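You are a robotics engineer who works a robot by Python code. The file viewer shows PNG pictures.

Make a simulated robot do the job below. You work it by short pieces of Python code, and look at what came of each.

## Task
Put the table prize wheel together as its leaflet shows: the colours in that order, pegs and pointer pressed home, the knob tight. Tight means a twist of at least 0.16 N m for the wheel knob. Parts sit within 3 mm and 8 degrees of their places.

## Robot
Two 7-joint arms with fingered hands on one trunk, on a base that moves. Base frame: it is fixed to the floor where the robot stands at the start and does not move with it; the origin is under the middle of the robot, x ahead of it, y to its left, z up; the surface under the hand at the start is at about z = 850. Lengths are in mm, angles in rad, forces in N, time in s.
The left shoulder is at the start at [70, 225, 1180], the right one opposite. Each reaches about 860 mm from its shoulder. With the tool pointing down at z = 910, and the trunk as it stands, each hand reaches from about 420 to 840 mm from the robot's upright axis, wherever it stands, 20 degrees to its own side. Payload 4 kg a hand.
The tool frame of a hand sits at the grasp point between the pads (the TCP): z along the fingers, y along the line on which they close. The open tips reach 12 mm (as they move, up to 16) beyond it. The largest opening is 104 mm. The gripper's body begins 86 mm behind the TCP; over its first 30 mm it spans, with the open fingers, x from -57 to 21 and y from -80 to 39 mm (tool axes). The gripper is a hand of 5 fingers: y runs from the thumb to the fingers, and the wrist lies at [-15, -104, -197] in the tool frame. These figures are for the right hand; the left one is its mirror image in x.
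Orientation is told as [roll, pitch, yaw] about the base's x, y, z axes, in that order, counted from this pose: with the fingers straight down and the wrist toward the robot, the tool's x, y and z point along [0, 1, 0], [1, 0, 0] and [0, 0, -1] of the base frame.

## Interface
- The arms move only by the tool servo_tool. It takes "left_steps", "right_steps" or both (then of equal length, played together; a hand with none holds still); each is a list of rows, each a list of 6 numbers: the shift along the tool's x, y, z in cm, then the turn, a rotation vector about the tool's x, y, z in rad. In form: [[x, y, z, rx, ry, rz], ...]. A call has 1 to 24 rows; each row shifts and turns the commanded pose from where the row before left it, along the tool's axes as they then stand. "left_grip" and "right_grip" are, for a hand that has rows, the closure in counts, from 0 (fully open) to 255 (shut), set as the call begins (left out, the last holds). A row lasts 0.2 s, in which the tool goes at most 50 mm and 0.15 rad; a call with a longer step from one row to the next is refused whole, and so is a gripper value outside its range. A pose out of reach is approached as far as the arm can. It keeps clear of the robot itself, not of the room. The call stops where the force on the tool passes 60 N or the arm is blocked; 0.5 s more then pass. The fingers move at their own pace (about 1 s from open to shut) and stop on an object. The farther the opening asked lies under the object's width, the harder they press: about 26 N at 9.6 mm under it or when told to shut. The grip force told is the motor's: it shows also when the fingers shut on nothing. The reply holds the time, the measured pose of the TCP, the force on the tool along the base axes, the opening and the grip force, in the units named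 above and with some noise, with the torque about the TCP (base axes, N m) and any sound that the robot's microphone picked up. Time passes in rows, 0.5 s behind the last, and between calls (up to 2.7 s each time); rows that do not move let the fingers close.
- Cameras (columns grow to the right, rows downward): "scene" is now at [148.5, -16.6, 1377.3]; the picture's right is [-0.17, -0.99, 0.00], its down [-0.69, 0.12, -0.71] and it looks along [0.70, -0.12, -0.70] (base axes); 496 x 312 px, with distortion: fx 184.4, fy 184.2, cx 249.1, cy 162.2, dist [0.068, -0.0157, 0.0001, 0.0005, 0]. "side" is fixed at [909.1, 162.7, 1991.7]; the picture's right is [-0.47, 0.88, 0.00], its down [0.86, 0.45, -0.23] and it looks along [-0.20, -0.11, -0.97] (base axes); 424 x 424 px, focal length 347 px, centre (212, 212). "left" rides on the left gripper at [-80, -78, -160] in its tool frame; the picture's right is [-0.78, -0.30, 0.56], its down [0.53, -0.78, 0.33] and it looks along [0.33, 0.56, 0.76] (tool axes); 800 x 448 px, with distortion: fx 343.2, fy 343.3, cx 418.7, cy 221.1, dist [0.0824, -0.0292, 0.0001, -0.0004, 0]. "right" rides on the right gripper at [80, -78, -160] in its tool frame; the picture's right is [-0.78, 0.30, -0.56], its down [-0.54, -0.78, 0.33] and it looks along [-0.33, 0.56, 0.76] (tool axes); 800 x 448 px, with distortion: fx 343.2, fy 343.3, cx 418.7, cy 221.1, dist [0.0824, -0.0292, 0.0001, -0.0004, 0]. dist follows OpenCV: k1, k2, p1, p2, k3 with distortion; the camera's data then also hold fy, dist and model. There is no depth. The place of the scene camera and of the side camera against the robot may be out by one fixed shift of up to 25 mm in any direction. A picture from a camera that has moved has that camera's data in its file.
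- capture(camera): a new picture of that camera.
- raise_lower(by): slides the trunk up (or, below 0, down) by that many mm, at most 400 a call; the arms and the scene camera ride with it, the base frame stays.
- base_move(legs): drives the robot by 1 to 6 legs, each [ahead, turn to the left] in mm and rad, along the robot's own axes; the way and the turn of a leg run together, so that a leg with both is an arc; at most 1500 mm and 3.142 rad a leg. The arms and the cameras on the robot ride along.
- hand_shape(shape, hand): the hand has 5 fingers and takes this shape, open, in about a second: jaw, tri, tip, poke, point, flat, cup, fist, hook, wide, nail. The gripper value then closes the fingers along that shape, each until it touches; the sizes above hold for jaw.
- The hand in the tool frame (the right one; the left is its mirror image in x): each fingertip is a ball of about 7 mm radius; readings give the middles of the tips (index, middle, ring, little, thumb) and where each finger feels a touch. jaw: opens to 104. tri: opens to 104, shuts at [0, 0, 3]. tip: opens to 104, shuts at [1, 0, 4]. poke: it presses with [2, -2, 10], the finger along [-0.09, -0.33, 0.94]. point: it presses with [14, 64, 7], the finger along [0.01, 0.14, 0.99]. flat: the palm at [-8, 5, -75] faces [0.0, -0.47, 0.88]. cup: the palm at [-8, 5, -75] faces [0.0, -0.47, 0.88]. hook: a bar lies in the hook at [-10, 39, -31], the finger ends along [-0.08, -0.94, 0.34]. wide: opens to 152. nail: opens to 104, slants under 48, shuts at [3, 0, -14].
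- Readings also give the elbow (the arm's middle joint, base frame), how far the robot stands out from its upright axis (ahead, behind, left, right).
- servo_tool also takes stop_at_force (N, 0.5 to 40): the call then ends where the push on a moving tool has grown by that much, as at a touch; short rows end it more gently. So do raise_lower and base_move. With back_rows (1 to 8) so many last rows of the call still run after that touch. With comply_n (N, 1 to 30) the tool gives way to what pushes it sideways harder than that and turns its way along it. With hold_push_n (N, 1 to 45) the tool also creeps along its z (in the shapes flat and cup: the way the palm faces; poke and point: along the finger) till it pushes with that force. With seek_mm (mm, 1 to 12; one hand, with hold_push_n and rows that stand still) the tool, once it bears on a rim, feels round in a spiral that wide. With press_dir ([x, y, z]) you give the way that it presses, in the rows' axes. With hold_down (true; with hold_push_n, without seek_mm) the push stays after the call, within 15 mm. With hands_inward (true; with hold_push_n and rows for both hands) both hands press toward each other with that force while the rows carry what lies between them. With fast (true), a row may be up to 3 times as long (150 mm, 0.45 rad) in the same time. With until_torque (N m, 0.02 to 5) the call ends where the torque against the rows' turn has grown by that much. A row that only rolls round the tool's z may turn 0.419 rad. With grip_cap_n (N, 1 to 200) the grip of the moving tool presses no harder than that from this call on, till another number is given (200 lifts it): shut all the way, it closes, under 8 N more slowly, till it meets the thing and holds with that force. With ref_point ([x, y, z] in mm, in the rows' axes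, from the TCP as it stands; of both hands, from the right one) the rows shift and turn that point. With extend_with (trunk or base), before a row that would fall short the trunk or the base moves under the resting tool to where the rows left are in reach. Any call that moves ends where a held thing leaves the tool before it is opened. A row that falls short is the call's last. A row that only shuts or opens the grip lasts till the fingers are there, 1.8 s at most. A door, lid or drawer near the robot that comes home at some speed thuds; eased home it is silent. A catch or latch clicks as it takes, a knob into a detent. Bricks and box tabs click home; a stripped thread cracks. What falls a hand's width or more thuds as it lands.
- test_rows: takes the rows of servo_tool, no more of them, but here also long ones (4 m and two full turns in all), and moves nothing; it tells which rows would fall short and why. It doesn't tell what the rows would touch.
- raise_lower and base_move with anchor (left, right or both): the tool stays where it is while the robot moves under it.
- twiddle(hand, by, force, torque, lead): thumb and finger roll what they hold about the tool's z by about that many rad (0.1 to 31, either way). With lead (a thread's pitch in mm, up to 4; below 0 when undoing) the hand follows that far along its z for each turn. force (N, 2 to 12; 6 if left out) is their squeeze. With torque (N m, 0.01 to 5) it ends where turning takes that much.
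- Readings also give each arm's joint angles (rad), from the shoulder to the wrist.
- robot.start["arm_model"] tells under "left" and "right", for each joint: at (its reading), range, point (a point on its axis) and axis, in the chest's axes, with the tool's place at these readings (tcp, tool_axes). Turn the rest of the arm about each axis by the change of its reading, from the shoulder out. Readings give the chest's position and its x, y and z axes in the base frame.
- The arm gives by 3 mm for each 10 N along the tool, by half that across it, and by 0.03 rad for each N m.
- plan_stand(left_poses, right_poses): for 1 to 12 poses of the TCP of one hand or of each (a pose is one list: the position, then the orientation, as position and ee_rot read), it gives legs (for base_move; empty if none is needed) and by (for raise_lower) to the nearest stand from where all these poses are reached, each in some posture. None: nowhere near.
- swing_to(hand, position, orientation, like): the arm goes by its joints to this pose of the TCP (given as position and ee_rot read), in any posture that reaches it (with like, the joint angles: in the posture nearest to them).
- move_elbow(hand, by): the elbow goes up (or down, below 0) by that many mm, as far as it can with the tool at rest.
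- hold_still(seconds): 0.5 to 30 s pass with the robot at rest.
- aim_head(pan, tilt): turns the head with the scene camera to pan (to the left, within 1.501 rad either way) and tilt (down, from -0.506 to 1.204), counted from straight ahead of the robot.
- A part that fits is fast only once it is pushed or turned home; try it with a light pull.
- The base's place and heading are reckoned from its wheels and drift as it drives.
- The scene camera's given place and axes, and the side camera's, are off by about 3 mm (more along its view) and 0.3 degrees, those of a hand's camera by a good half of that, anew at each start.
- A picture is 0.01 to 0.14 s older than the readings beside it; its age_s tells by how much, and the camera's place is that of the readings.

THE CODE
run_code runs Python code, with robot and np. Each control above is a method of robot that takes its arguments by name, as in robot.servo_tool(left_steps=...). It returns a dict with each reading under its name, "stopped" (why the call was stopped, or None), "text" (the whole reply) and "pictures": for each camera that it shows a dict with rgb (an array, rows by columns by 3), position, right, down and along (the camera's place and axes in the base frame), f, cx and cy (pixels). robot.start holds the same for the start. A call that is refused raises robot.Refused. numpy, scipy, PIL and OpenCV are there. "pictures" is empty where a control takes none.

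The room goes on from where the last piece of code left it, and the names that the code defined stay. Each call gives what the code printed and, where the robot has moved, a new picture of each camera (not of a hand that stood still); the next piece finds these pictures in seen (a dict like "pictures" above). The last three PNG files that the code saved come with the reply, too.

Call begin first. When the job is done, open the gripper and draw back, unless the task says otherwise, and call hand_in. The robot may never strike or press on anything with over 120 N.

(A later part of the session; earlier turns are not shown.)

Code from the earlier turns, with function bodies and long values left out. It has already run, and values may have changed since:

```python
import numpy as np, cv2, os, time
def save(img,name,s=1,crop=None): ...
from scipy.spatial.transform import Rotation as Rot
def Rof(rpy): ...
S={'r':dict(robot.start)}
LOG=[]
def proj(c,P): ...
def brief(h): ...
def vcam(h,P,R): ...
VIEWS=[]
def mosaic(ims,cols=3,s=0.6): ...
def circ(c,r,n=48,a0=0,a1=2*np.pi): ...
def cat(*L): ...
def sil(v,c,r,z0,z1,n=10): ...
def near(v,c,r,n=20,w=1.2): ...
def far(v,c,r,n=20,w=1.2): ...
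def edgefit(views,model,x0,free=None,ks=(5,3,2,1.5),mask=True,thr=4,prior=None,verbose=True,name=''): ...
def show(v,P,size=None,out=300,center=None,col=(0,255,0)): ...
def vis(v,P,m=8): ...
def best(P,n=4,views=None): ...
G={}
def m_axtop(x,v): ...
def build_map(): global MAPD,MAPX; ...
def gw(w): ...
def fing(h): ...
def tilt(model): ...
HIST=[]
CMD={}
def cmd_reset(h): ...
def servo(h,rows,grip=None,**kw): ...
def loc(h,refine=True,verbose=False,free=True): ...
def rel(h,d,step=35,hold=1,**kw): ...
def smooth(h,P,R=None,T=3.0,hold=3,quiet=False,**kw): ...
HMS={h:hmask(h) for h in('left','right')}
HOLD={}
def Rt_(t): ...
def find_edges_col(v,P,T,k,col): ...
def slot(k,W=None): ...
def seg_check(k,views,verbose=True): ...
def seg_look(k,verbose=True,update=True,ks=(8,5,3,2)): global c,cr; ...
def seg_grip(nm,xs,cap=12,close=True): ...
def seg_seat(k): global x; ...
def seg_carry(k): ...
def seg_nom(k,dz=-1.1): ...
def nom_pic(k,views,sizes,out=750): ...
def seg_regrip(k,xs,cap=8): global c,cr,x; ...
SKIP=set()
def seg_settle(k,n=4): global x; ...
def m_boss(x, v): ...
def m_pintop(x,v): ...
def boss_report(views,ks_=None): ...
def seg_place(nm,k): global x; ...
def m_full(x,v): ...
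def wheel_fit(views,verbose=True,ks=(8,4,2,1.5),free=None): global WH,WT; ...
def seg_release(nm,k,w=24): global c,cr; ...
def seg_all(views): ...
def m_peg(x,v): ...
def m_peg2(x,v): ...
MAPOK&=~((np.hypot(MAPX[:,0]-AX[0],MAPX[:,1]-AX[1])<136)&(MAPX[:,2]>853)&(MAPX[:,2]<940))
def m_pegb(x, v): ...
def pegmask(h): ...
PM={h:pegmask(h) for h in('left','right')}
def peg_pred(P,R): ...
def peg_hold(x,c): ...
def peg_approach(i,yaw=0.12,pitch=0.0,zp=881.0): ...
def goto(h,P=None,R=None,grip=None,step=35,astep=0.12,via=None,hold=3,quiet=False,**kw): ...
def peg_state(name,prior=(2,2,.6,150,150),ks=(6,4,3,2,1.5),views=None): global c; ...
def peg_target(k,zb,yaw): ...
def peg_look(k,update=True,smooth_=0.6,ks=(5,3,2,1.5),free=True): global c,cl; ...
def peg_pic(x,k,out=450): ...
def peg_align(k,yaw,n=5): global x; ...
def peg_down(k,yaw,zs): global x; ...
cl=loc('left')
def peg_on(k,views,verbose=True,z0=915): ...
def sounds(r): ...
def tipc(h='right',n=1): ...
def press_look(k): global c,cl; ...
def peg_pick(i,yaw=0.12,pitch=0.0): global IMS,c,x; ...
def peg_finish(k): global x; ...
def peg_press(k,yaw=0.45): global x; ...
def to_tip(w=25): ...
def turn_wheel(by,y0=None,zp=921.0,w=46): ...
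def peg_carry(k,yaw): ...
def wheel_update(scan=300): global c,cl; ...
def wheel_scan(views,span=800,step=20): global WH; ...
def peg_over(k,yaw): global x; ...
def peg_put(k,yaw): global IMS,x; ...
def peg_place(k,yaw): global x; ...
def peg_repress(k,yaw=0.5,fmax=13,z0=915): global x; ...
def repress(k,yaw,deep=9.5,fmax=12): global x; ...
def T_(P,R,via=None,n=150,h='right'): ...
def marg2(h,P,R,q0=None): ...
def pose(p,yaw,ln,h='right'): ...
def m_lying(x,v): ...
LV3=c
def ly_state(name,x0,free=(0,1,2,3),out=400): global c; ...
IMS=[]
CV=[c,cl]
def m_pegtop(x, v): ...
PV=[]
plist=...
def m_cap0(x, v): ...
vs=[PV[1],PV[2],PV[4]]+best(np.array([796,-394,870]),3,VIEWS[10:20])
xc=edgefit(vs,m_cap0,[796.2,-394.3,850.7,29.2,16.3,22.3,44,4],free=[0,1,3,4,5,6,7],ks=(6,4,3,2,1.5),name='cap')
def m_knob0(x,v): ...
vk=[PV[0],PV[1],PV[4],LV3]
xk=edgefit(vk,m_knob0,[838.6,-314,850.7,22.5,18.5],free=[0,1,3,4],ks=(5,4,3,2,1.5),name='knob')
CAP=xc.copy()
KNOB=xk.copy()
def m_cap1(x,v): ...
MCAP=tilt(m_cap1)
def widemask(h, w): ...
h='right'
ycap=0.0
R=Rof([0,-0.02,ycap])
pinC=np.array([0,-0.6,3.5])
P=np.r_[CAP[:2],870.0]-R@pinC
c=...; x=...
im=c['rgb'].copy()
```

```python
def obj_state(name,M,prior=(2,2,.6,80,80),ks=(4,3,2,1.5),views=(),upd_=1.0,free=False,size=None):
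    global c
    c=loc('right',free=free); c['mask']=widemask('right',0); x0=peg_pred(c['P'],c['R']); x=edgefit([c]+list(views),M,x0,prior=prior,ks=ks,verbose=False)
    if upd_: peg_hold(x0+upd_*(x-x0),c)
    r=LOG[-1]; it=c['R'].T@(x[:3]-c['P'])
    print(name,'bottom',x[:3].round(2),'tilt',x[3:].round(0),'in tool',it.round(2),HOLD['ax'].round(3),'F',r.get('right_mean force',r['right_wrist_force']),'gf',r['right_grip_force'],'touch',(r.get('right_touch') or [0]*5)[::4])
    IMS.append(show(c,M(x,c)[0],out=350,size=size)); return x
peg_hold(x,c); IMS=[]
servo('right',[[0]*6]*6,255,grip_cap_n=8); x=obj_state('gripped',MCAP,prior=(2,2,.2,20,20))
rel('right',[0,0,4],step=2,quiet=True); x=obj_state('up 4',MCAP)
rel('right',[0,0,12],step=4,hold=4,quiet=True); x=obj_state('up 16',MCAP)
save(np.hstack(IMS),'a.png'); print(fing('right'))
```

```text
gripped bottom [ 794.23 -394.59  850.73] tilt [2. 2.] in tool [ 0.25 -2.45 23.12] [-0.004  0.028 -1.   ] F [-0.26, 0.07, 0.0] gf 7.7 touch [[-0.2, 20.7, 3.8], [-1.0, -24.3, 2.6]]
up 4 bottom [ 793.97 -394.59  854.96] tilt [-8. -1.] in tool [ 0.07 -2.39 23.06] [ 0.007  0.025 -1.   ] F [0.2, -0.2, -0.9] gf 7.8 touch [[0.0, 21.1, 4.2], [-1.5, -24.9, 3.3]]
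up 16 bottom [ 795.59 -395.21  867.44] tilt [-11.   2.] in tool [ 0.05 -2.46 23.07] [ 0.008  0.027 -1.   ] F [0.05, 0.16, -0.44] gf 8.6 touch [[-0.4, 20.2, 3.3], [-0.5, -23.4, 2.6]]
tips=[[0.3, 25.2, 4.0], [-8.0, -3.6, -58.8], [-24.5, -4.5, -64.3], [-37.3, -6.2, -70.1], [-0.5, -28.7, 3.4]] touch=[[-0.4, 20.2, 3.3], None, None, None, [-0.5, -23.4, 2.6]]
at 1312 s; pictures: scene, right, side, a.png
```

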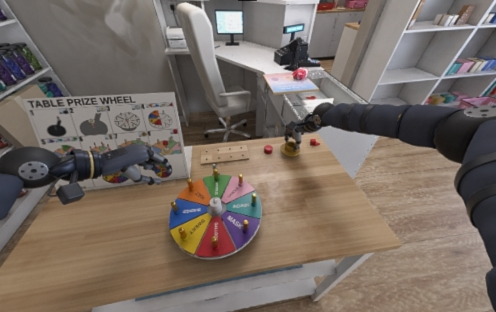

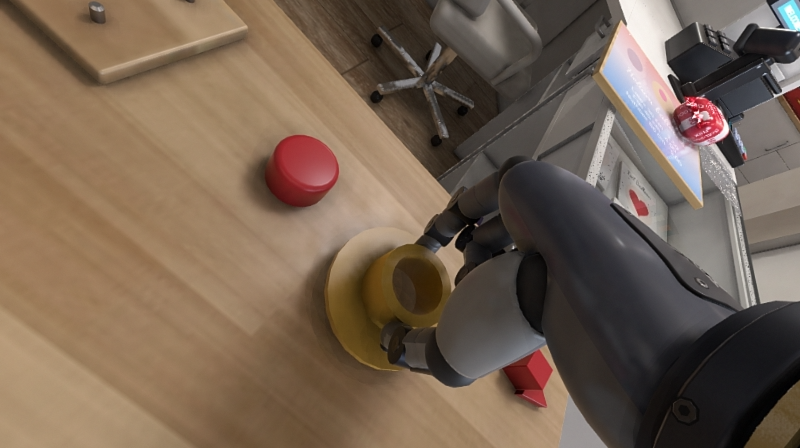

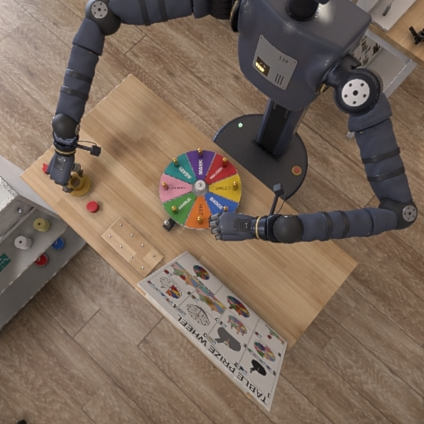

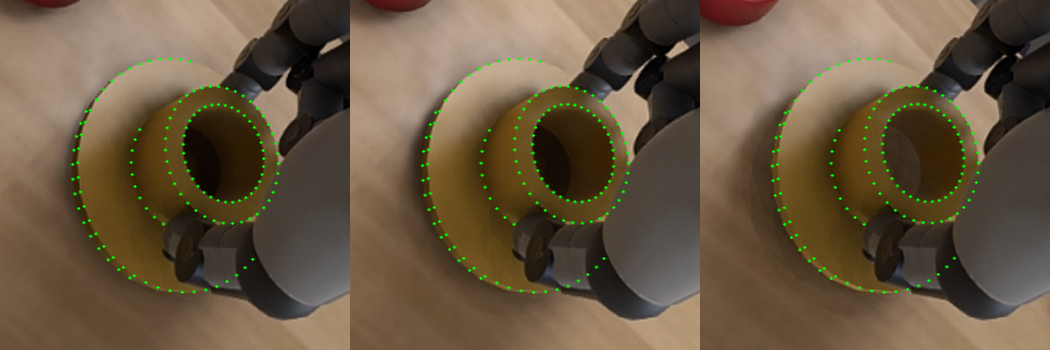

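```python
MAPOK&=~((np.linalg.norm(MAPX[:,:2]-CAP[:2],axis=1)<52)&(MAPX[:,2]>840)&(MAPX[:,2]<890))
def m_hubtop(x,v): return cat(circ(x[:3],x[3],36),sil(v,x[:2],x[3],x[2]-22,x[2]-2,8))
HUB=edgefit(CV,m_hubtop,[625.8,-22.6,931.5,15.9],ks=(3,2,1.5),name='hub')
AX2=edgefit(CV,m_axtop,G['axtop'],ks=(3,2,1.5),name='axle top')
def target(xy,zb,yaw):
    R0_=Rof([0,0,yaw]); ax=R0_@HOLD['ax']; w=np.cross(ax,[0,0,1]); w=w/max(1e-9,np.linalg.norm(w))*np.arccos(np.clip(ax[2],-1,1))
    R=Rot.from_rotvec(w).as_matrix()@R0_; return np.r_[xy[:2],zb]-R@HOLD['p'],R
yw=0.3; P,R=target(HUB,968,yw); m=CMD['right']; print(T_(*target(HUB,900,yw),via=[(np.r_[m['P'][:2],P[2]],m['R']),(P,R)]))
smooth('right',np.r_[m['P'][:2]-[20,-20],P[2]],None,T=1.6,hold=0,quiet=True); smooth('right',P,R,T=3.0,quiet=True); loc('right')
def look2(name,M,xy,upd_=0.6,prior=(1.5,1.5,1,60,60),free=True,ks=(4,3,2,1.5)):
    global cl
    cl=loc('left'); cl['mask']=HMS['left']; x=obj_state(name,M,prior=prior,views=[cl],upd_=upd_,free=free,ks=ks); print('     off',(x[:2]-xy[:2]).round(2),'n',c['nin'],cl['nin'])
    IMS.append(show(cl,M(x,cl)[0],out=350)); return x
IMS=[]
goto('right',*target(HUB,949,yw),step=6,hold=2,quiet=True); x=look2('949',MCAP,HUB)
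goto('right',*target(HUB,936,yw),step=4,hold=2,quiet=True,stop_at_force=3); x=look2('936',MCAP,HUB)
save(mosaic(IMS+[show(v,m_hubtop(HUB,v)[0],out=350) for v in CV[:4]],4,1),'a.png')
```

```text
hub [625.74 -22.4  931.55  15.97] views 6 n 307 med 0.18
axle top [625.67 -22.86 946.76   3.53] views 6 n 94 med 0.21
ok
949 bottom [626.41 -21.94 948.73] tilt [-2. -5.] in tool [ 0.43 -2.58 23.04] [ 0.008  0.025 -1.   ] F [-0.11, -0.13, -0.83] gf 8.8 touch [[-0.5, 20.6, 2.6], [-1.4, -23.7, 2.9]]
     off [0.67 0.46] n 71 29
936 bottom [625.8  -22.96 936.81] tilt [1. 4.] in tool [ 0.31 -2.59 23.23] [ 0.008  0.025 -1.   ] F [0.09, -0.32, -0.08] gf 7.4 touch [[0.7, 20.8, 3.6], [-0.4, -24.6, 2.8]]
     off [ 0.06 -0.56] n 58 37
at 1320 s; pictures: scene, right, side, a.png
```

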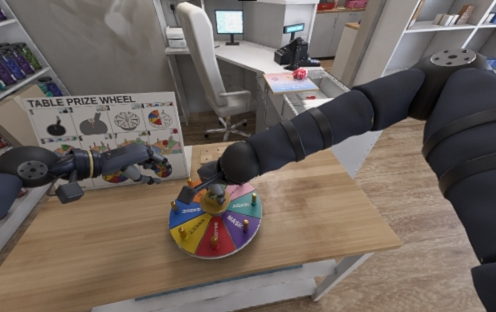

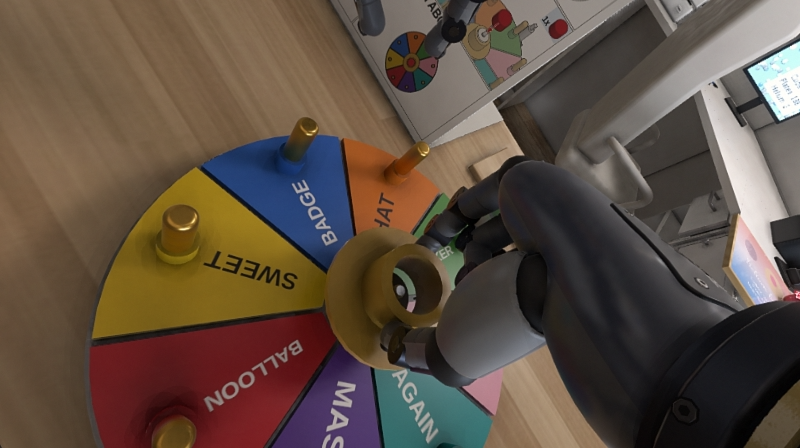

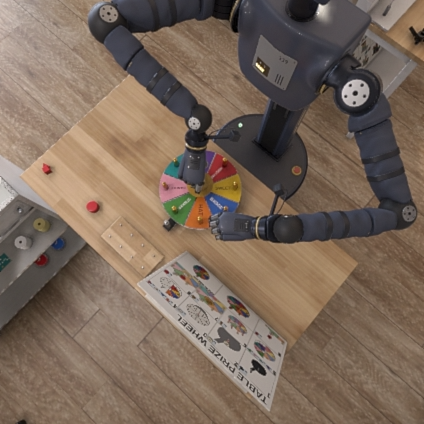

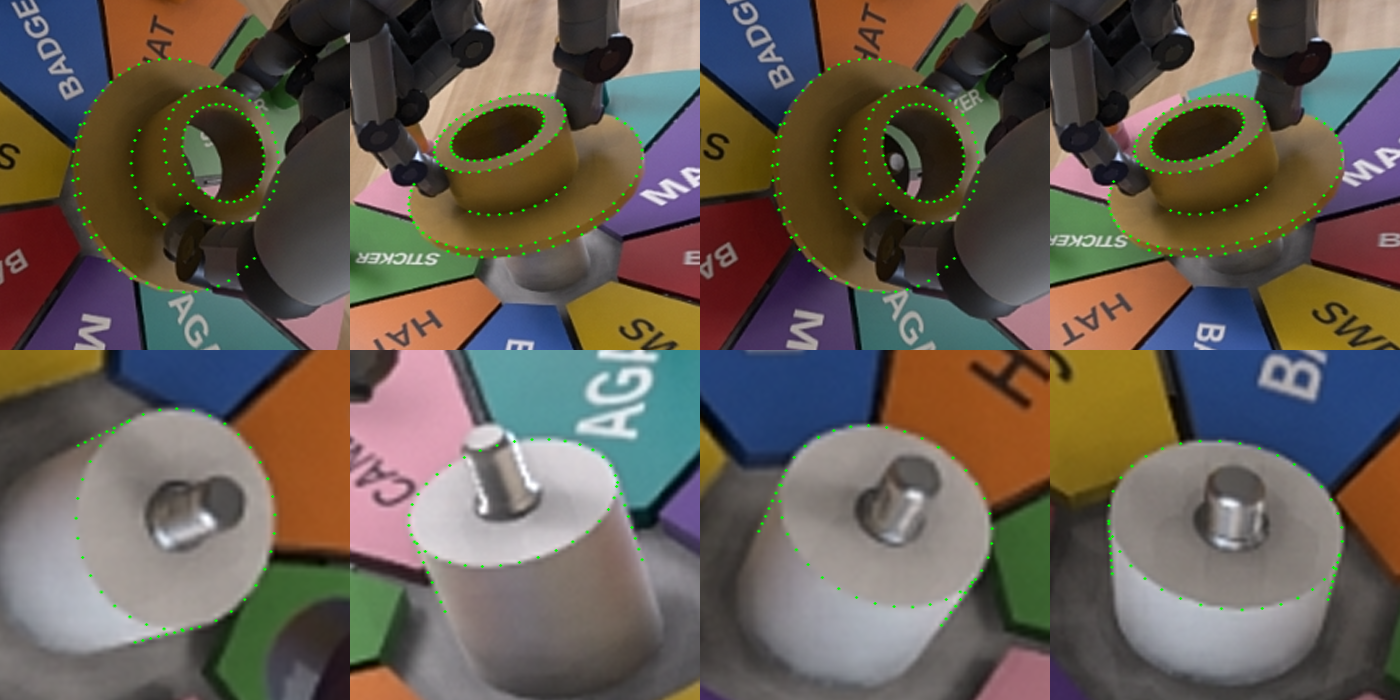

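```python
IMS=[]
goto('right',*target(HUB,933.3,yw),step=2,hold=2,quiet=True,stop_at_force=3); x=look2('933',MCAP,HUB)
for zb in (930,926):
    P=np.r_[HUB[:2],zb]-CMD['right']['R']@HOLD['p']
    r=goto('right',P,None,step=1,hold=2,quiet=True,stop_at_force=2.5); x=look2(str(zb),MCAP,HUB,upd_=0,free=not r['stopped'])
    if r['stopped'] or x[2]>zb+1.5: break
save(mosaic(IMS[-4:],4,1),'a.png')
```

```text
933 bottom [625.03 -22.46 933.77] tilt [3. 5.] in tool [ 0.09 -2.11 23.8 ] [ 0.007  0.025 -1.   ] F [0.02, -0.03, -0.77] gf 7.7 touch [[-0.2, 21.0, 3.6], [-0.9, -24.1, 3.5]]
     off [-0.71 -0.05] n 54 35
930 bottom [625.51 -22.16 929.96] tilt [0. 4.] in tool [ 0.04 -2.09 23.88] [ 0.007  0.025 -1.   ] F [0.0, -0.37, -0.72] gf 7.9 touch [[0.1, 20.7, 4.0], [-1.1, -24.2, 3.2]]
     off [-0.23  0.24] n 50 33
926 bottom [625.86 -22.57 926.26] tilt [0. 3.] in tool [ 0.25 -2.46 23.42] [ 0.007  0.025 -1.   ] F [-0.03, 0.04, -0.51] gf 8.2 touch [[0.2, 21.5, 3.7], [-1.0, -23.8, 2.8]]
     off [ 0.12 -0.17] n 59 37
at 1324 s; pictures: scene, right, side, a.png
```

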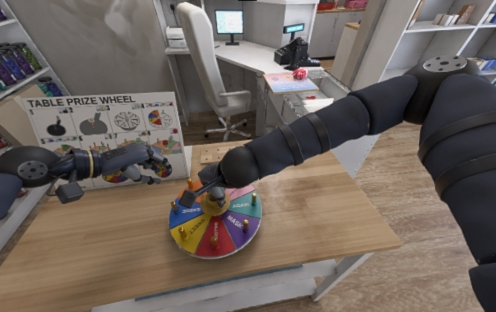

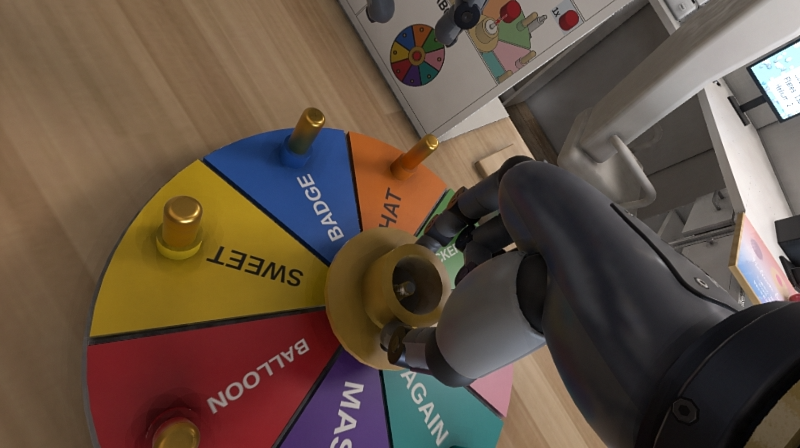

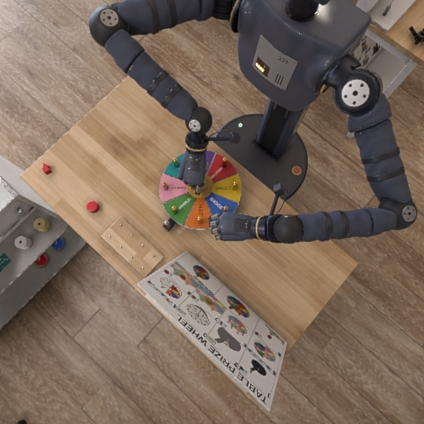

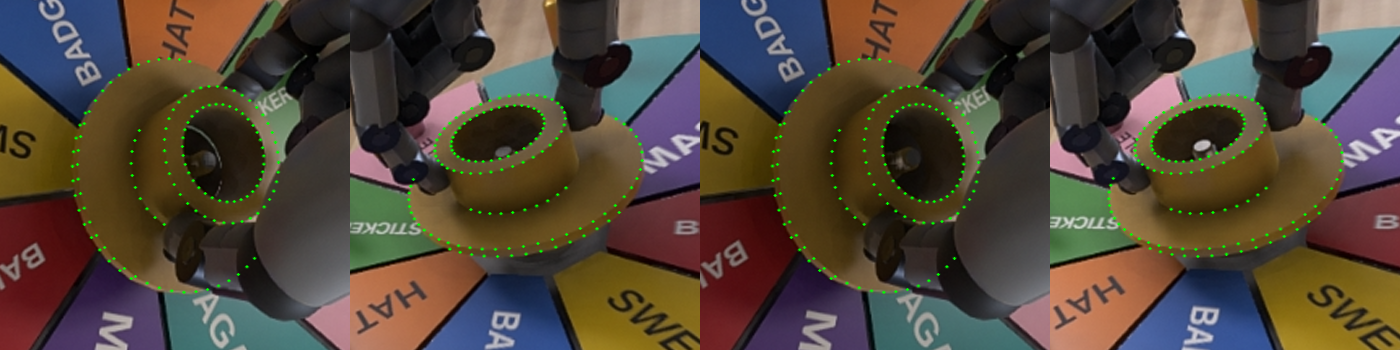

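```python
IMS=[]
for zb,st in ((915,2),(905,2),(897,0.8)):
    P=np.r_[HUB[:2],zb]-CMD['right']['R']@HOLD['p']
    r=goto('right',P,None,step=st,hold=2,quiet=True,stop_at_force=3); print(sounds(r)); x=look2(str(zb),MCAP,HUB,upd_=0,free=False)
    if r['stopped'] or x[2]>zb+1.5: break
save(mosaic(IMS[-4:],4,1),'a.png')
```

```text
[]
915 bottom [624.89 -21.76 914.6 ] tilt [-3.  2.] in tool [ 0.1  -2.41 23.38] [ 0.007  0.025 -1.   ] F [-0.19, -0.4, -0.62] gf 7.6 touch [[0.0, 21.1, 4.1], [-0.9, -23.0, 3.1]]
     off [-0.85  0.64] n 47 39
[]
905 bottom [625.87 -21.86 906.5 ] tilt [-3.  2.] in tool [-0.01 -2.38 23.58] [ 0.007  0.025 -1.   ] F [-0.12, -0.32, -0.29] gf 7.6 touch [[-0.2, 20.8, 3.8], [-1.0, -24.7, 2.7]]
     off [0.13 0.54] n 41 35
[]
897 bottom [626.22 -21.98 899.77] tilt [-1. -1.] in tool [ 0.22 -2.7  22.74] [ 0.007  0.025 -1.   ] F [0.01, -0.08, 1.85] gf 8.0 touch [[0.1, 20.8, 3.2], [-1.8, -24.9, 3.4]]
     off [0.48 0.42] n 38 38
at 1331 s; pictures: scene, right, side, a.png
```

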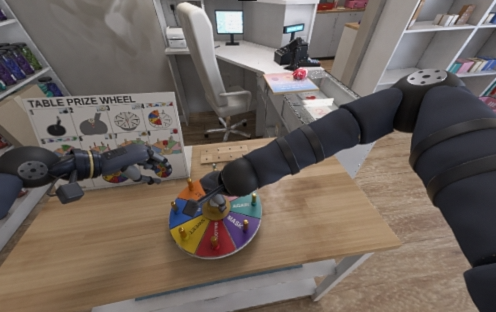

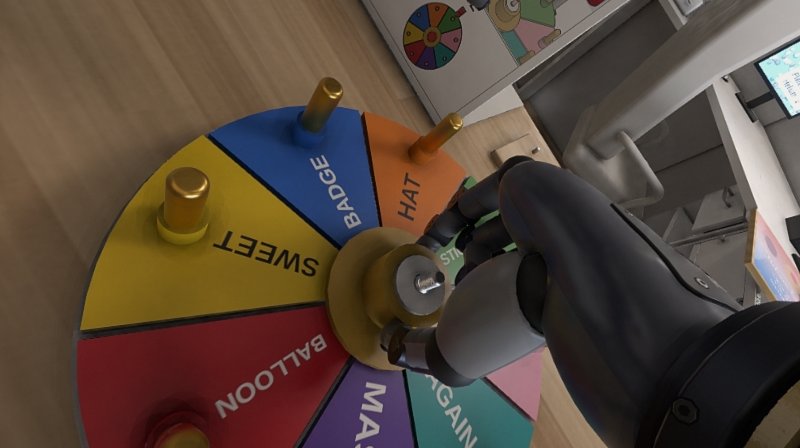

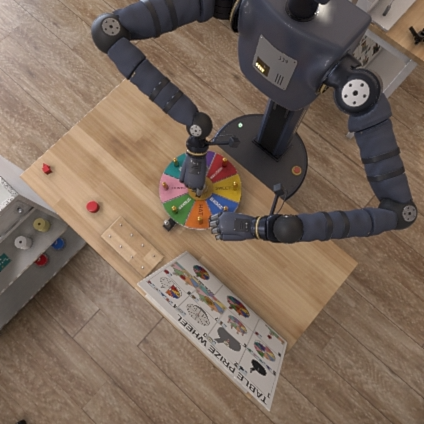

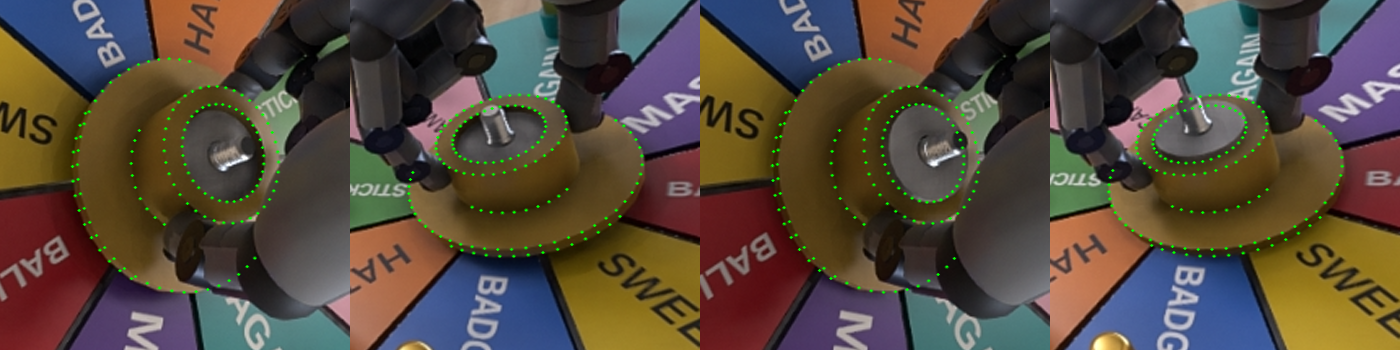

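```python
r=goto('right',CMD['right']['P']+[0,0,-1.2],None,step=0.6,hold=3,quiet=True); IMS=[]; x=look2('press',MCAP,HUB,upd_=0,free=False)
rel('right',[0,0,1.2],step=1,quiet=True)
servo('right',[[0]*6]*4,gw(60)); rel('right',[0,0,25],step=6,hold=0,quiet=True); rel('right',[0,0,45],step=15,quiet=True); cmd_reset('right')
SKIP.add('hub'); wheel_update(); c['mask']=widemask('right',60)
x=edgefit([c,cl],MCAP,np.r_[HUB[:2],899.8,0,0],ks=(3,2,1.5),name='cap seated')
save(np.hstack([show(v,MCAP(x,v)[0],out=500) for v in (c,cl)]),'a.png')
```

```text
press bottom [625.97 -21.93 899.62] tilt [ 1. -1.] in tool [-0.1  -2.47 22.56] [ 0.007  0.025 -1.   ] F [0.33, -0.34, 4.09] gf 8.1 touch [[-0.1, 20.2, 4.0], [-0.9, -24.6, 3.0]]
     off [0.23 0.48] n 33 39
   wheel [ 625.71  -22.38  894.7  5981.52   -2.14   -0.43]
   colour score 0.061 moved 1
cap seated [625.95 -22.04 899.36   1.17   0.43] views 2 n 243 med 0.17
at 1337 s; pictures: scene, right, side, a.png
```

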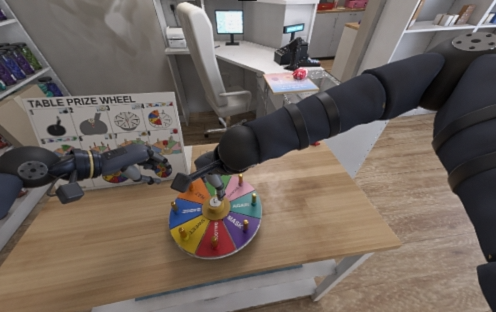

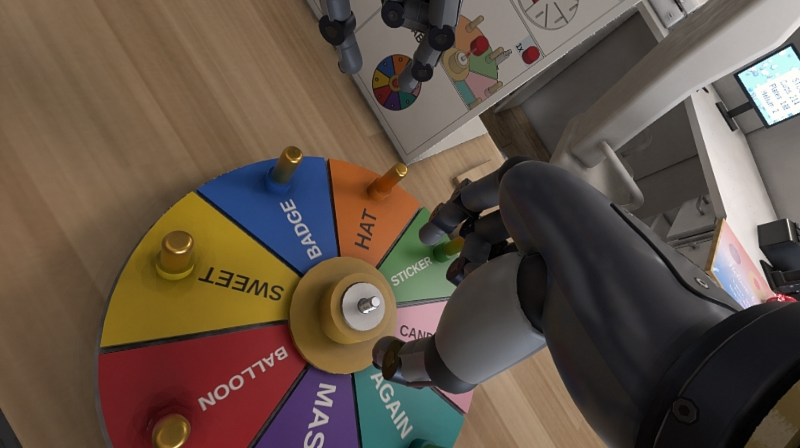

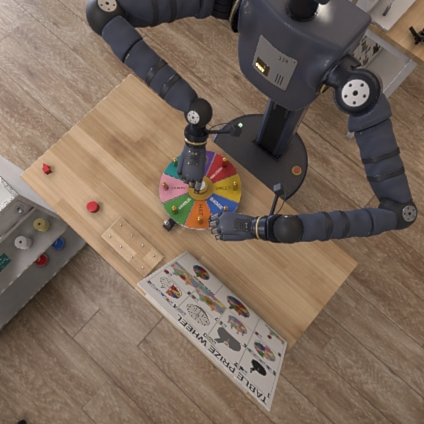

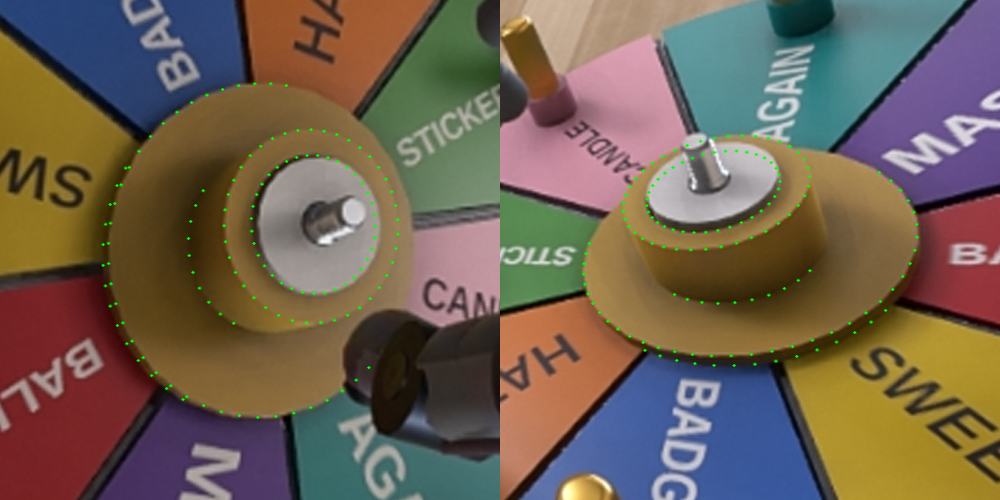

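```python
SV=CV+[c,cl]
def m_stud(x,v): return cat(sil(v,x[:2],x[3],935.5,944,8),circ([x[0],x[1],x[2]],x[4],16))
ST=edgefit(SV,m_stud,[625.7,-22.7,946.5,4.0,3.1],ks=(2,1.5,1.2),name='stud')
save(mosaic([show(v,m_stud(ST,v)[0],out=350,size=45,center=[625.7,-22.7,938]) for v in SV],4,1),'b.png')
def m_knob1(x,v): return m_knob0(np.r_[x[:3],KNOB[3:]],v)
MKNOB=tilt(m_knob1)
h='right'; R=Rof([0,-0.02,0.1]); pinK=np.array([0,-1.0,3.5]); zk=864.0; P=np.r_[KNOB[:2],zk]-R@pinK
goto(h,P+[0,0,50],R,grip=gw(52),via=[(np.array([720,-200,1000.]),Rof([0,0,0.2])),(P+[0,0,90],R)],quiet=True); loc(h)
goto(h,P+[0,0,28],R,step=10,hold=1,quiet=True); loc(h)
r=goto(h,P,R,step=4,stop_at_force=2.5,hold=1,quiet=True)
for j in range(3):
    c=loc(h); c['mask']=widemask(h,52)
    x=edgefit([c],MKNOB,[*KNOB[:3],0,0],free=[0,1],ks=(4,3,2,1.5),verbose=False); off=c['R'].T@(np.r_[x[:2],zk]-c['P'])-pinK; print(x[:2].round(2),off.round(2))
    if (abs(off[0])<0.5 and abs(off[1])<1.0) or j==2: break
    goto(h,CMD[h]['P']+c['R']@(off*[.8,.8,.5]),R,hold=1,quiet=True)
print(brief(h),fing(h)); save(show(c,MKNOB(x,c)[0],out=400),'a.png')
```

```text
stud [625.61 -22.81 947.29   3.85   3.06] views 8 n 219 med 0.29
[ 838.75 -314.05] [-0.12 -0.03  0.17]
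r p=[ 839.1 -313.9  868.2] rpy=[0.004, -0.021, 0.097] F=[-0.2  0.5  0.9] T=[-0.01 -0.02 -0.04] w=50.7 gf=0.0 stop=None tips=[[-0.3, 32.6, 3.5], [-8.4, -2.6, -46.0], [-25.2, -7.8, -56.3], [-35.8, -8.0, -62.3], [0.2, -33.1, 3.0]] touch=None
at 1344 s; pictures: scene, right, side, b.png, a.png
```

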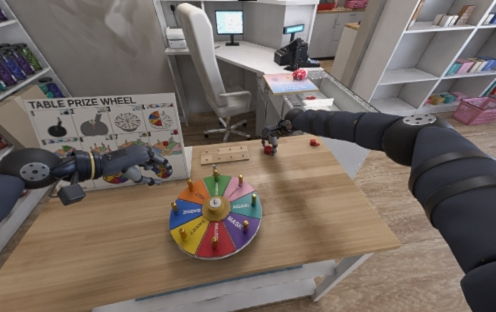

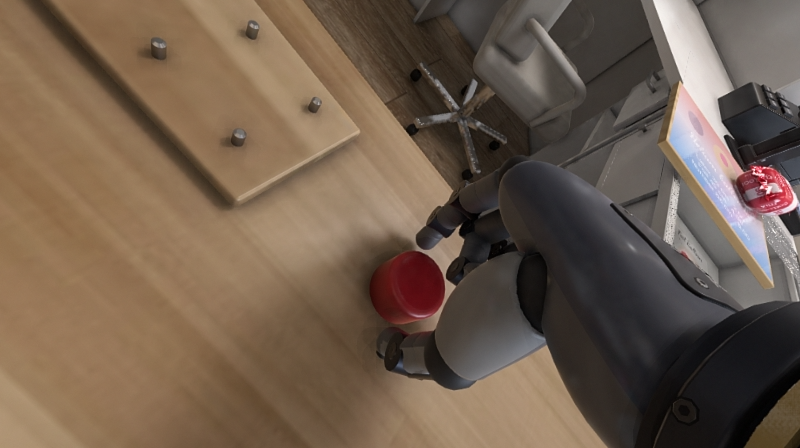

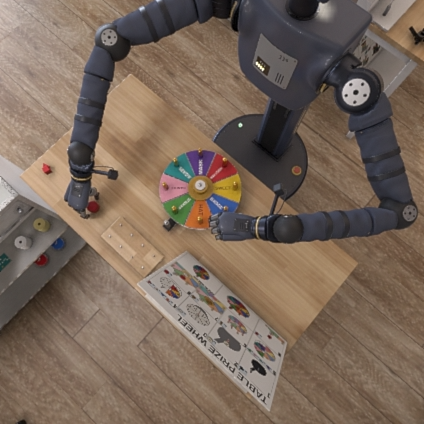

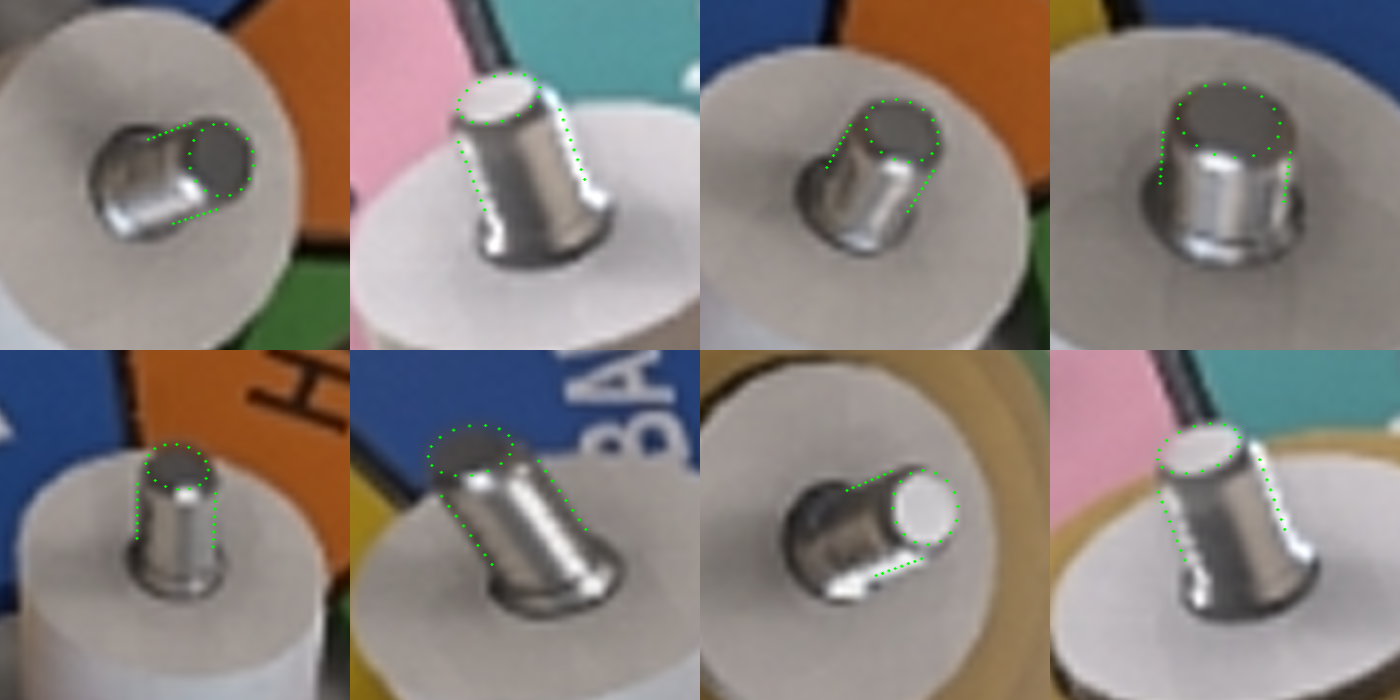

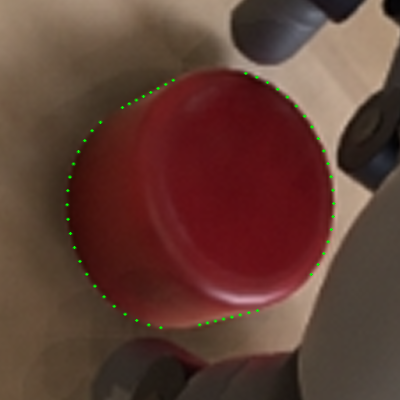

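```python
peg_hold(x,c); IMS=[]
servo('right',[[0]*6]*6,255,grip_cap_n=8); x=obj_state('gripped',MKNOB,prior=(2,2,.2,10,10))
rel('right',[0,0,4],step=2,quiet=True); x=obj_state('up 4',MKNOB,prior=(1,1,.3,20,20))
rel('right',[0,0,12],step=4,hold=4,quiet=True); x=obj_state('up 16',MKNOB,prior=(1,1,.3,20,20))
save(np.hstack(IMS),'a.png'); print(fing('right'))
MAPOK&=~((np.linalg.norm(MAPX[:,:2]-KNOB[:2],axis=1)<28)&(MAPX[:,2]>840)&(MAPX[:,2]<890))
```

```text
gripped bottom [ 838.45 -314.87  850.43] tilt [ 0. -0.] in tool [-1.05 -1.33 16.96] [ 0.003  0.021 -1.   ] F [0.02, -0.07, 0.07] gf 7.9 touch [[0.3, 17.5, 1.7], [0.7, -20.0, -0.2]]
up 4 bottom [ 837.72 -314.19  855.19] tilt [ 3. -2.] in tool [-1.07 -1.38 16.97] [-0.     0.018 -1.   ] F [0.5, -0.5, -0.4] gf 8.0 touch [[-0.4, 16.6, 1.9], [-0.3, -19.7, 0.4]]
up 16 bottom [ 837.14 -315.58  866.51] tilt [ 2. -2.] in tool [-1.48 -1.5  16.96] [ 0.001  0.019 -1.   ] F [-0.07, -0.01, -0.44] gf 7.9 touch [[0.3, 16.8, 1.9], [-1.4, -19.9, 0.1]]
tips=[[0.1, 21.2, 3.9], [-7.6, -2.2, -59.3], [-25.4, -3.9, -65.2], [-37.4, -5.6, -70.9], [-1.2, -25.2, 3.0]] touch=[[0.3, 16.8, 1.9], None, None, None, [-1.4, -19.9, 0.1]]
at 1349 s; pictures: scene, right, side, a.png
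```

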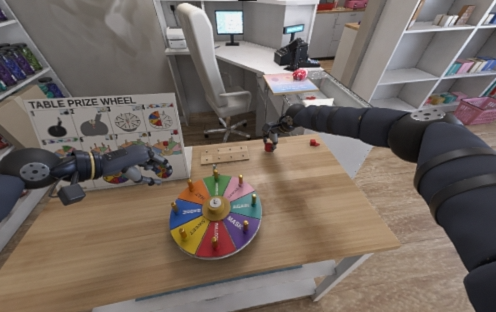

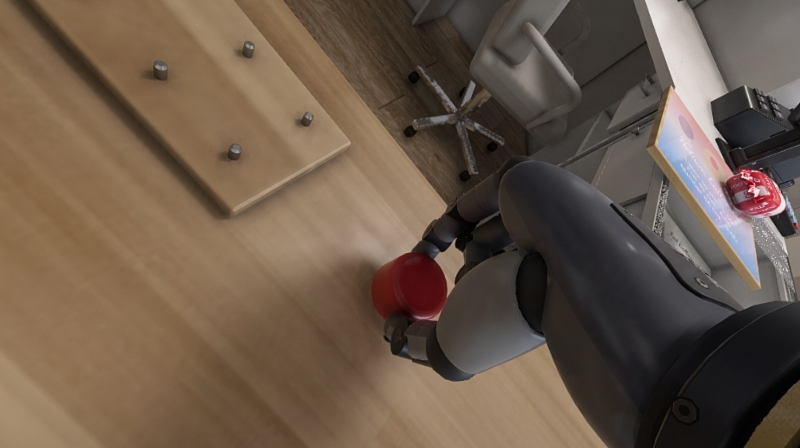

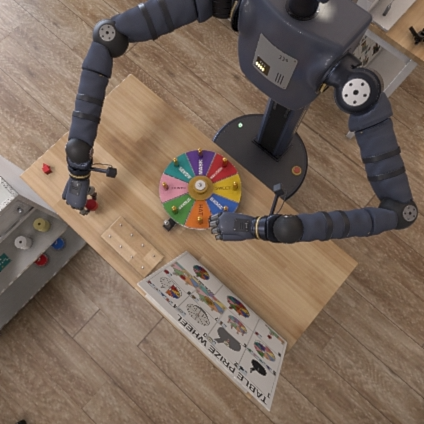

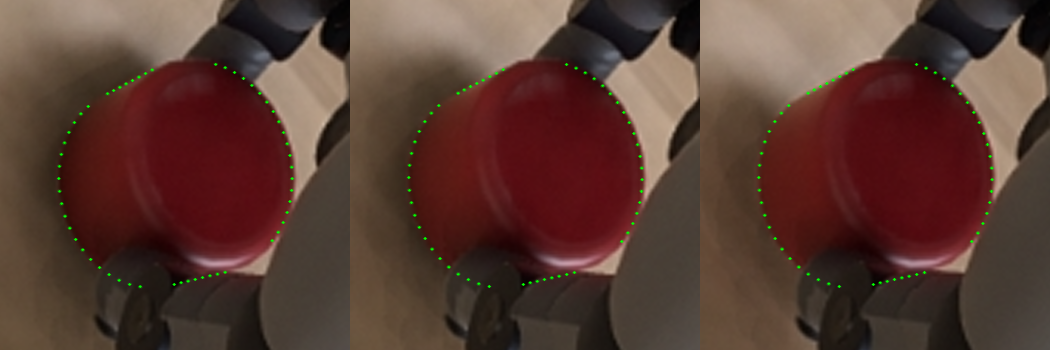

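```python
IMS=[]
for i in range(3):
    servo('right',[[0]*6]*8); x=obj_state('wait',MKNOB,prior=(1,1,.3,20,20)); print(fing('right'))
```

```text
wait bottom [ 837.05 -315.26  866.33] tilt [ 1. -1.] in tool [-1.48 -1.5  16.96] [ 0.002  0.02  -1.   ] F [-0.24, 0.08, -0.22] gf 8.4 touch [[-0.5, 17.0, 2.4], [-1.6, -19.9, 0.0]]
tips=[[0.1, 21.2, 3.9], [-7.6, -2.2, -59.3], [-25.4, -3.9, -65.2], [-37.4, -5.6, -70.9], [-1.2, -25.2, 3.0]] touch=[[-0.5, 17.0, 2.4], None, None, None, [-1.6, -19.9, 0.0]]
wait bottom [ 836.93 -315.22  866.39] tilt [ 1. -1.] in tool [-1.46 -1.52 16.97] [ 0.002  0.02  -1.   ] F [-0.11, -0.11, -0.25] gf 8.1 touch [[0.3, 17.4, 2.1], [-0.5, -20.1, -0.1]]
tips=[[0.1, 21.2, 3.9], [-7.6, -2.2, -59.3], [-25.4, -3.9, -65.2], [-37.4, -5.6, -70.9], [-1.2, -25.2, 3.0]] touch=[[0.3, 17.4, 2.1], None, None, None, [-0.5, -20.1, -0.1]]
wait bottom [ 837.03 -315.3   866.46] tilt [ 1. -0.] in tool [-1.48 -1.5  16.97] [ 0.002  0.021 -1.   ] F [-0.04, 0.17, -0.16] gf 8.5 touch [[0.2, 16.4, 1.4], [-1.1, -20.0, -0.8]]
tips=[[0.1, 21.2, 3.9], [-7.6, -2.2, -59.3], [-25.4, -3.9, -65.2], [-37.4, -5.6, -70.9], [-1.2, -25.2, 3.0]] touch=[[0.2, 16.4, 1.4], None, None, None, [-1.1, -20.0, -0.8]]
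at 1354 s; pictures: scene, side
```

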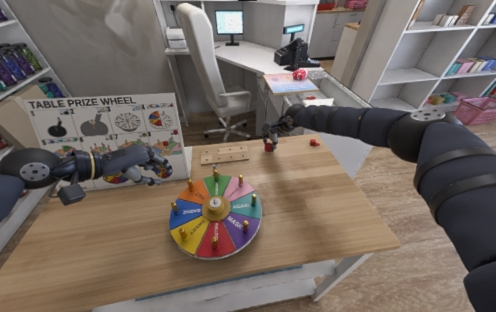

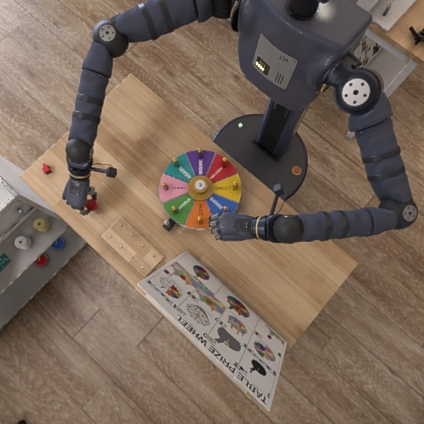

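```python
STUD=np.array([625.63,-22.8,946.8]); yw=1.05
P,R=target(STUD,975,yw); m=CMD['right']
print(T_(*target(STUD,932,-0.9),via=[(np.r_[m['P'][:2],P[2]],m['R']),(P,R),target(STUD,945,yw),target(STUD,940,0)],n=300))
smooth('right',np.r_[m['P'][:2]-[30,-20],P[2]],None,T=1.6,hold=0,quiet=True); smooth('right',P,R,T=3.2,quiet=True); loc('right')
IMS=[]
goto('right',*target(STUD,957,yw),step=6,hold=2,quiet=True); x=look2('957',MKNOB,STUD,prior=(1,1,.6,25,25))
goto('right',*target(STUD,950,yw),step=3,hold=2,quiet=True,stop_at_force=3); x=look2('950',MKNOB,STUD,prior=(1,1,.6,25,25))
save(mosaic(IMS,4,1),'a.png'); print(S['r']["right joints allow a turn about the tool's z of"])
```

```text
ok
957 bottom [624.14 -23.29 959.44] tilt [-42.  -0.] in tool [-0.44 -2.18 15.12] [ 0.013  0.041 -0.999] F [-0.37, -0.04, -0.42] gf 8.2 touch [[-0.1, 17.0, 2.4], [0.2, -20.5, 1.1]]
     off [-1.49 -0.49] n 118 36
950 bottom [624.27 -22.45 951.45] tilt [-14.  12.] in tool [ 0.14 -2.12 14.7 ] [ 0.013  0.05  -0.999] F [0.0, -0.2, -0.13] gf 7.3 touch [[-0.3, 16.3, 1.8], [0.2, -20.1, 0.0]]
     off [-1.36  0.35] n 96 33
[2.793, -2.967]
at 1362 s; pictures: scene, right, side, a.png
```

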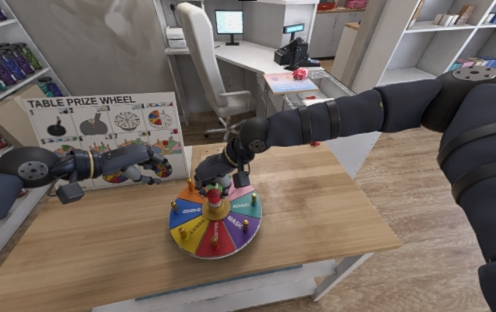

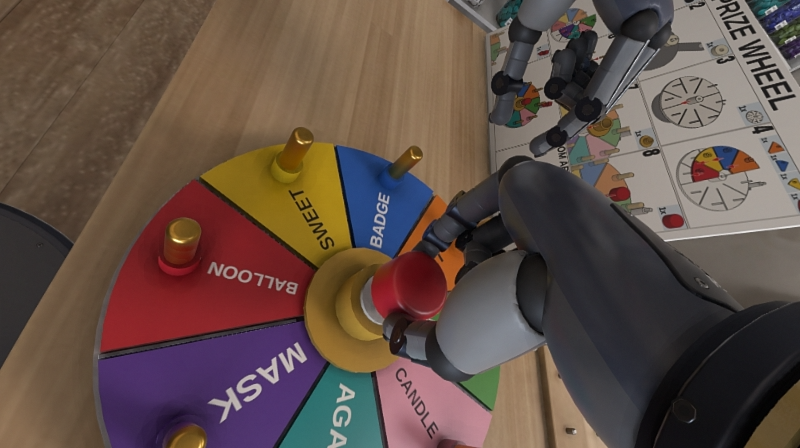

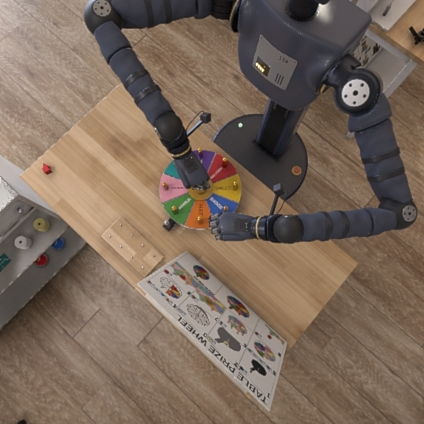

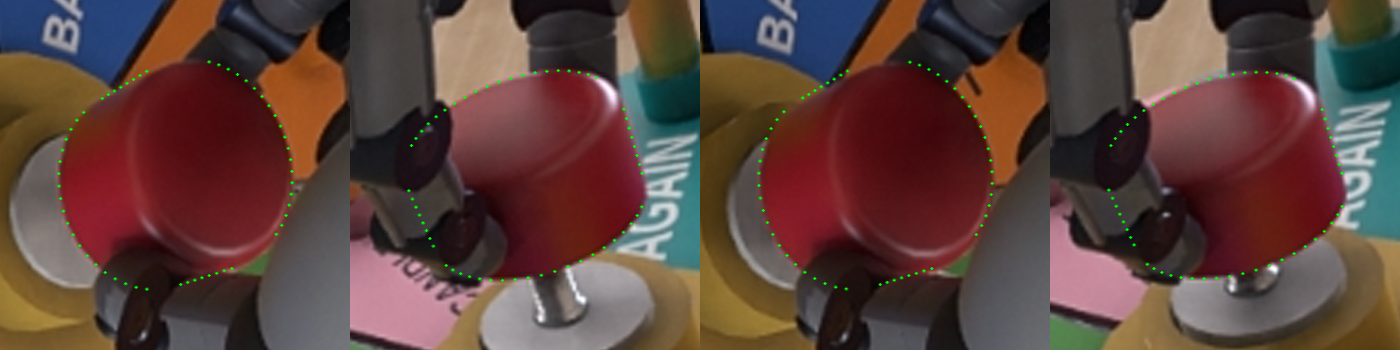

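```python
def m_knob0(x,v):
    c0=np.array(x[:3]); H,r=x[3:5]; rr=2.0
    # far top outline of an edge rounded with radius rr
    d=v['position']-c0-[0,0,H]; el=np.arctan2(d[2],np.linalg.norm(d[:2])+r)
    return cat(sil(v,c0[:2],r,c0[2]+2,c0[2]+H-4,8),near(v,c0,r,20,1.2),far(v,c0+[0,0,H-rr+rr*np.cos(el)],r-rr+rr*np.sin(el),20,1.1))
vk=[PV[0],PV[1],PV[4]]+[v for v in HIST if v['hand']=='right' and vis(v,np.array([838.7,-314,862]),25) and v['t']<1345 and np.linalg.norm(v['P'][:2]-KNOB[:2])>30][:5]+best(np.array([838.7,-314,862]),4,VIEWS[10:20])
for v in vk:
    if 'mask' not in v: v['mask']=PM['right']
xk=edgefit(vk,m_knob0,[838.7,-314.1,851.5,22,18.8],ks=(3,2,1.5),name='knob')
save(mosaic([show(v,m_knob0(xk,v)[0],out=300) for v in vk],4,1),'a.png')
```

```text
knob [ 838.83 -314.14  849.67   22.92   18.82] views 12 n 670 med 0.16
at 1362 s; pictures: a.png
```

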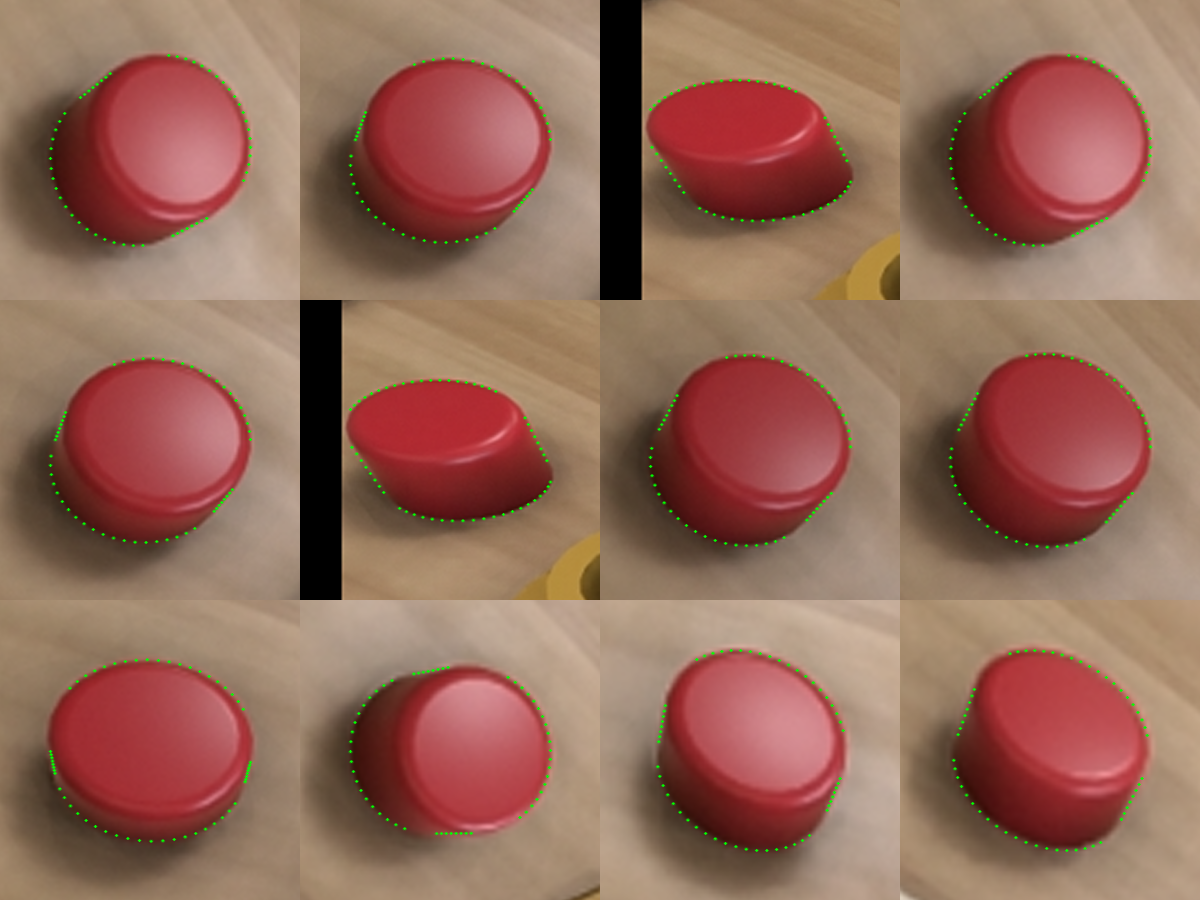

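```python
KNOB=np.array([838.8,-314.1,850.7,22.0,18.8])
HOLD['p']=np.array([-0.8,-1.8,16.0]); HOLD['ax']=np.array([0.002,0.025,-1.]); HOLD['ax']/=np.linalg.norm(HOLD['ax'])
IMS=[]
goto('right',*target(STUD,955,yw),step=3,hold=0,quiet=True)
smooth('right',*target(STUD,955,0.2),T=2,quiet=True); x=look2('955',MKNOB,STUD,prior=(2,2,2,25,25),upd_=0.7)
goto('right',*target(STUD,952,0.2),step=3,hold=2,quiet=True); x=look2('952',MKNOB,STUD,prior=(2,2,2,25,25),upd_=0.5)
xs2=edgefit([cl],m_stud,ST,free=[0,1],prior=(.5,.5,1,1,1),ks=(2,1.5),name='stud in left')
save(np.hstack([show(v,np.vstack([MKNOB(x,v)[0],m_stud(ST,v)[0]]),out=650) for v in (c,cl)]),'a.png'); print(cl['position'],c['position'])
```

```text
955 bottom [624.57 -23.37 955.52] tilt [-47. -22.] in tool [-0.89 -1.75 15.66] [ 0.038  0.016 -0.999] F [0.29, 0.27, 0.15] gf 8.4 touch [[0.6, 17.0, 0.9], [-0.3, -20.3, 0.8]]
     off [-1.06 -0.57] n 74 36
952 bottom [626.42 -22.76 951.35] tilt [-14. -16.] in tool [-1.09 -1.32 16.24] [ 0.047  0.01  -0.999] F [0.15, 0.46, -0.35] gf 8.1 touch [[-0.2, 16.7, 2.0], [0.0, -19.7, 0.2]]
     off [0.79 0.04] n 54 37
stud in left [625.61 -22.81 947.29   3.85   3.06] views 0 n 2 med 0.0
[ 605.639  187.658 1123.404] [ 532.027   35.462 1129.257]
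at 1367 s; pictures: scene, right, side, a.png
```

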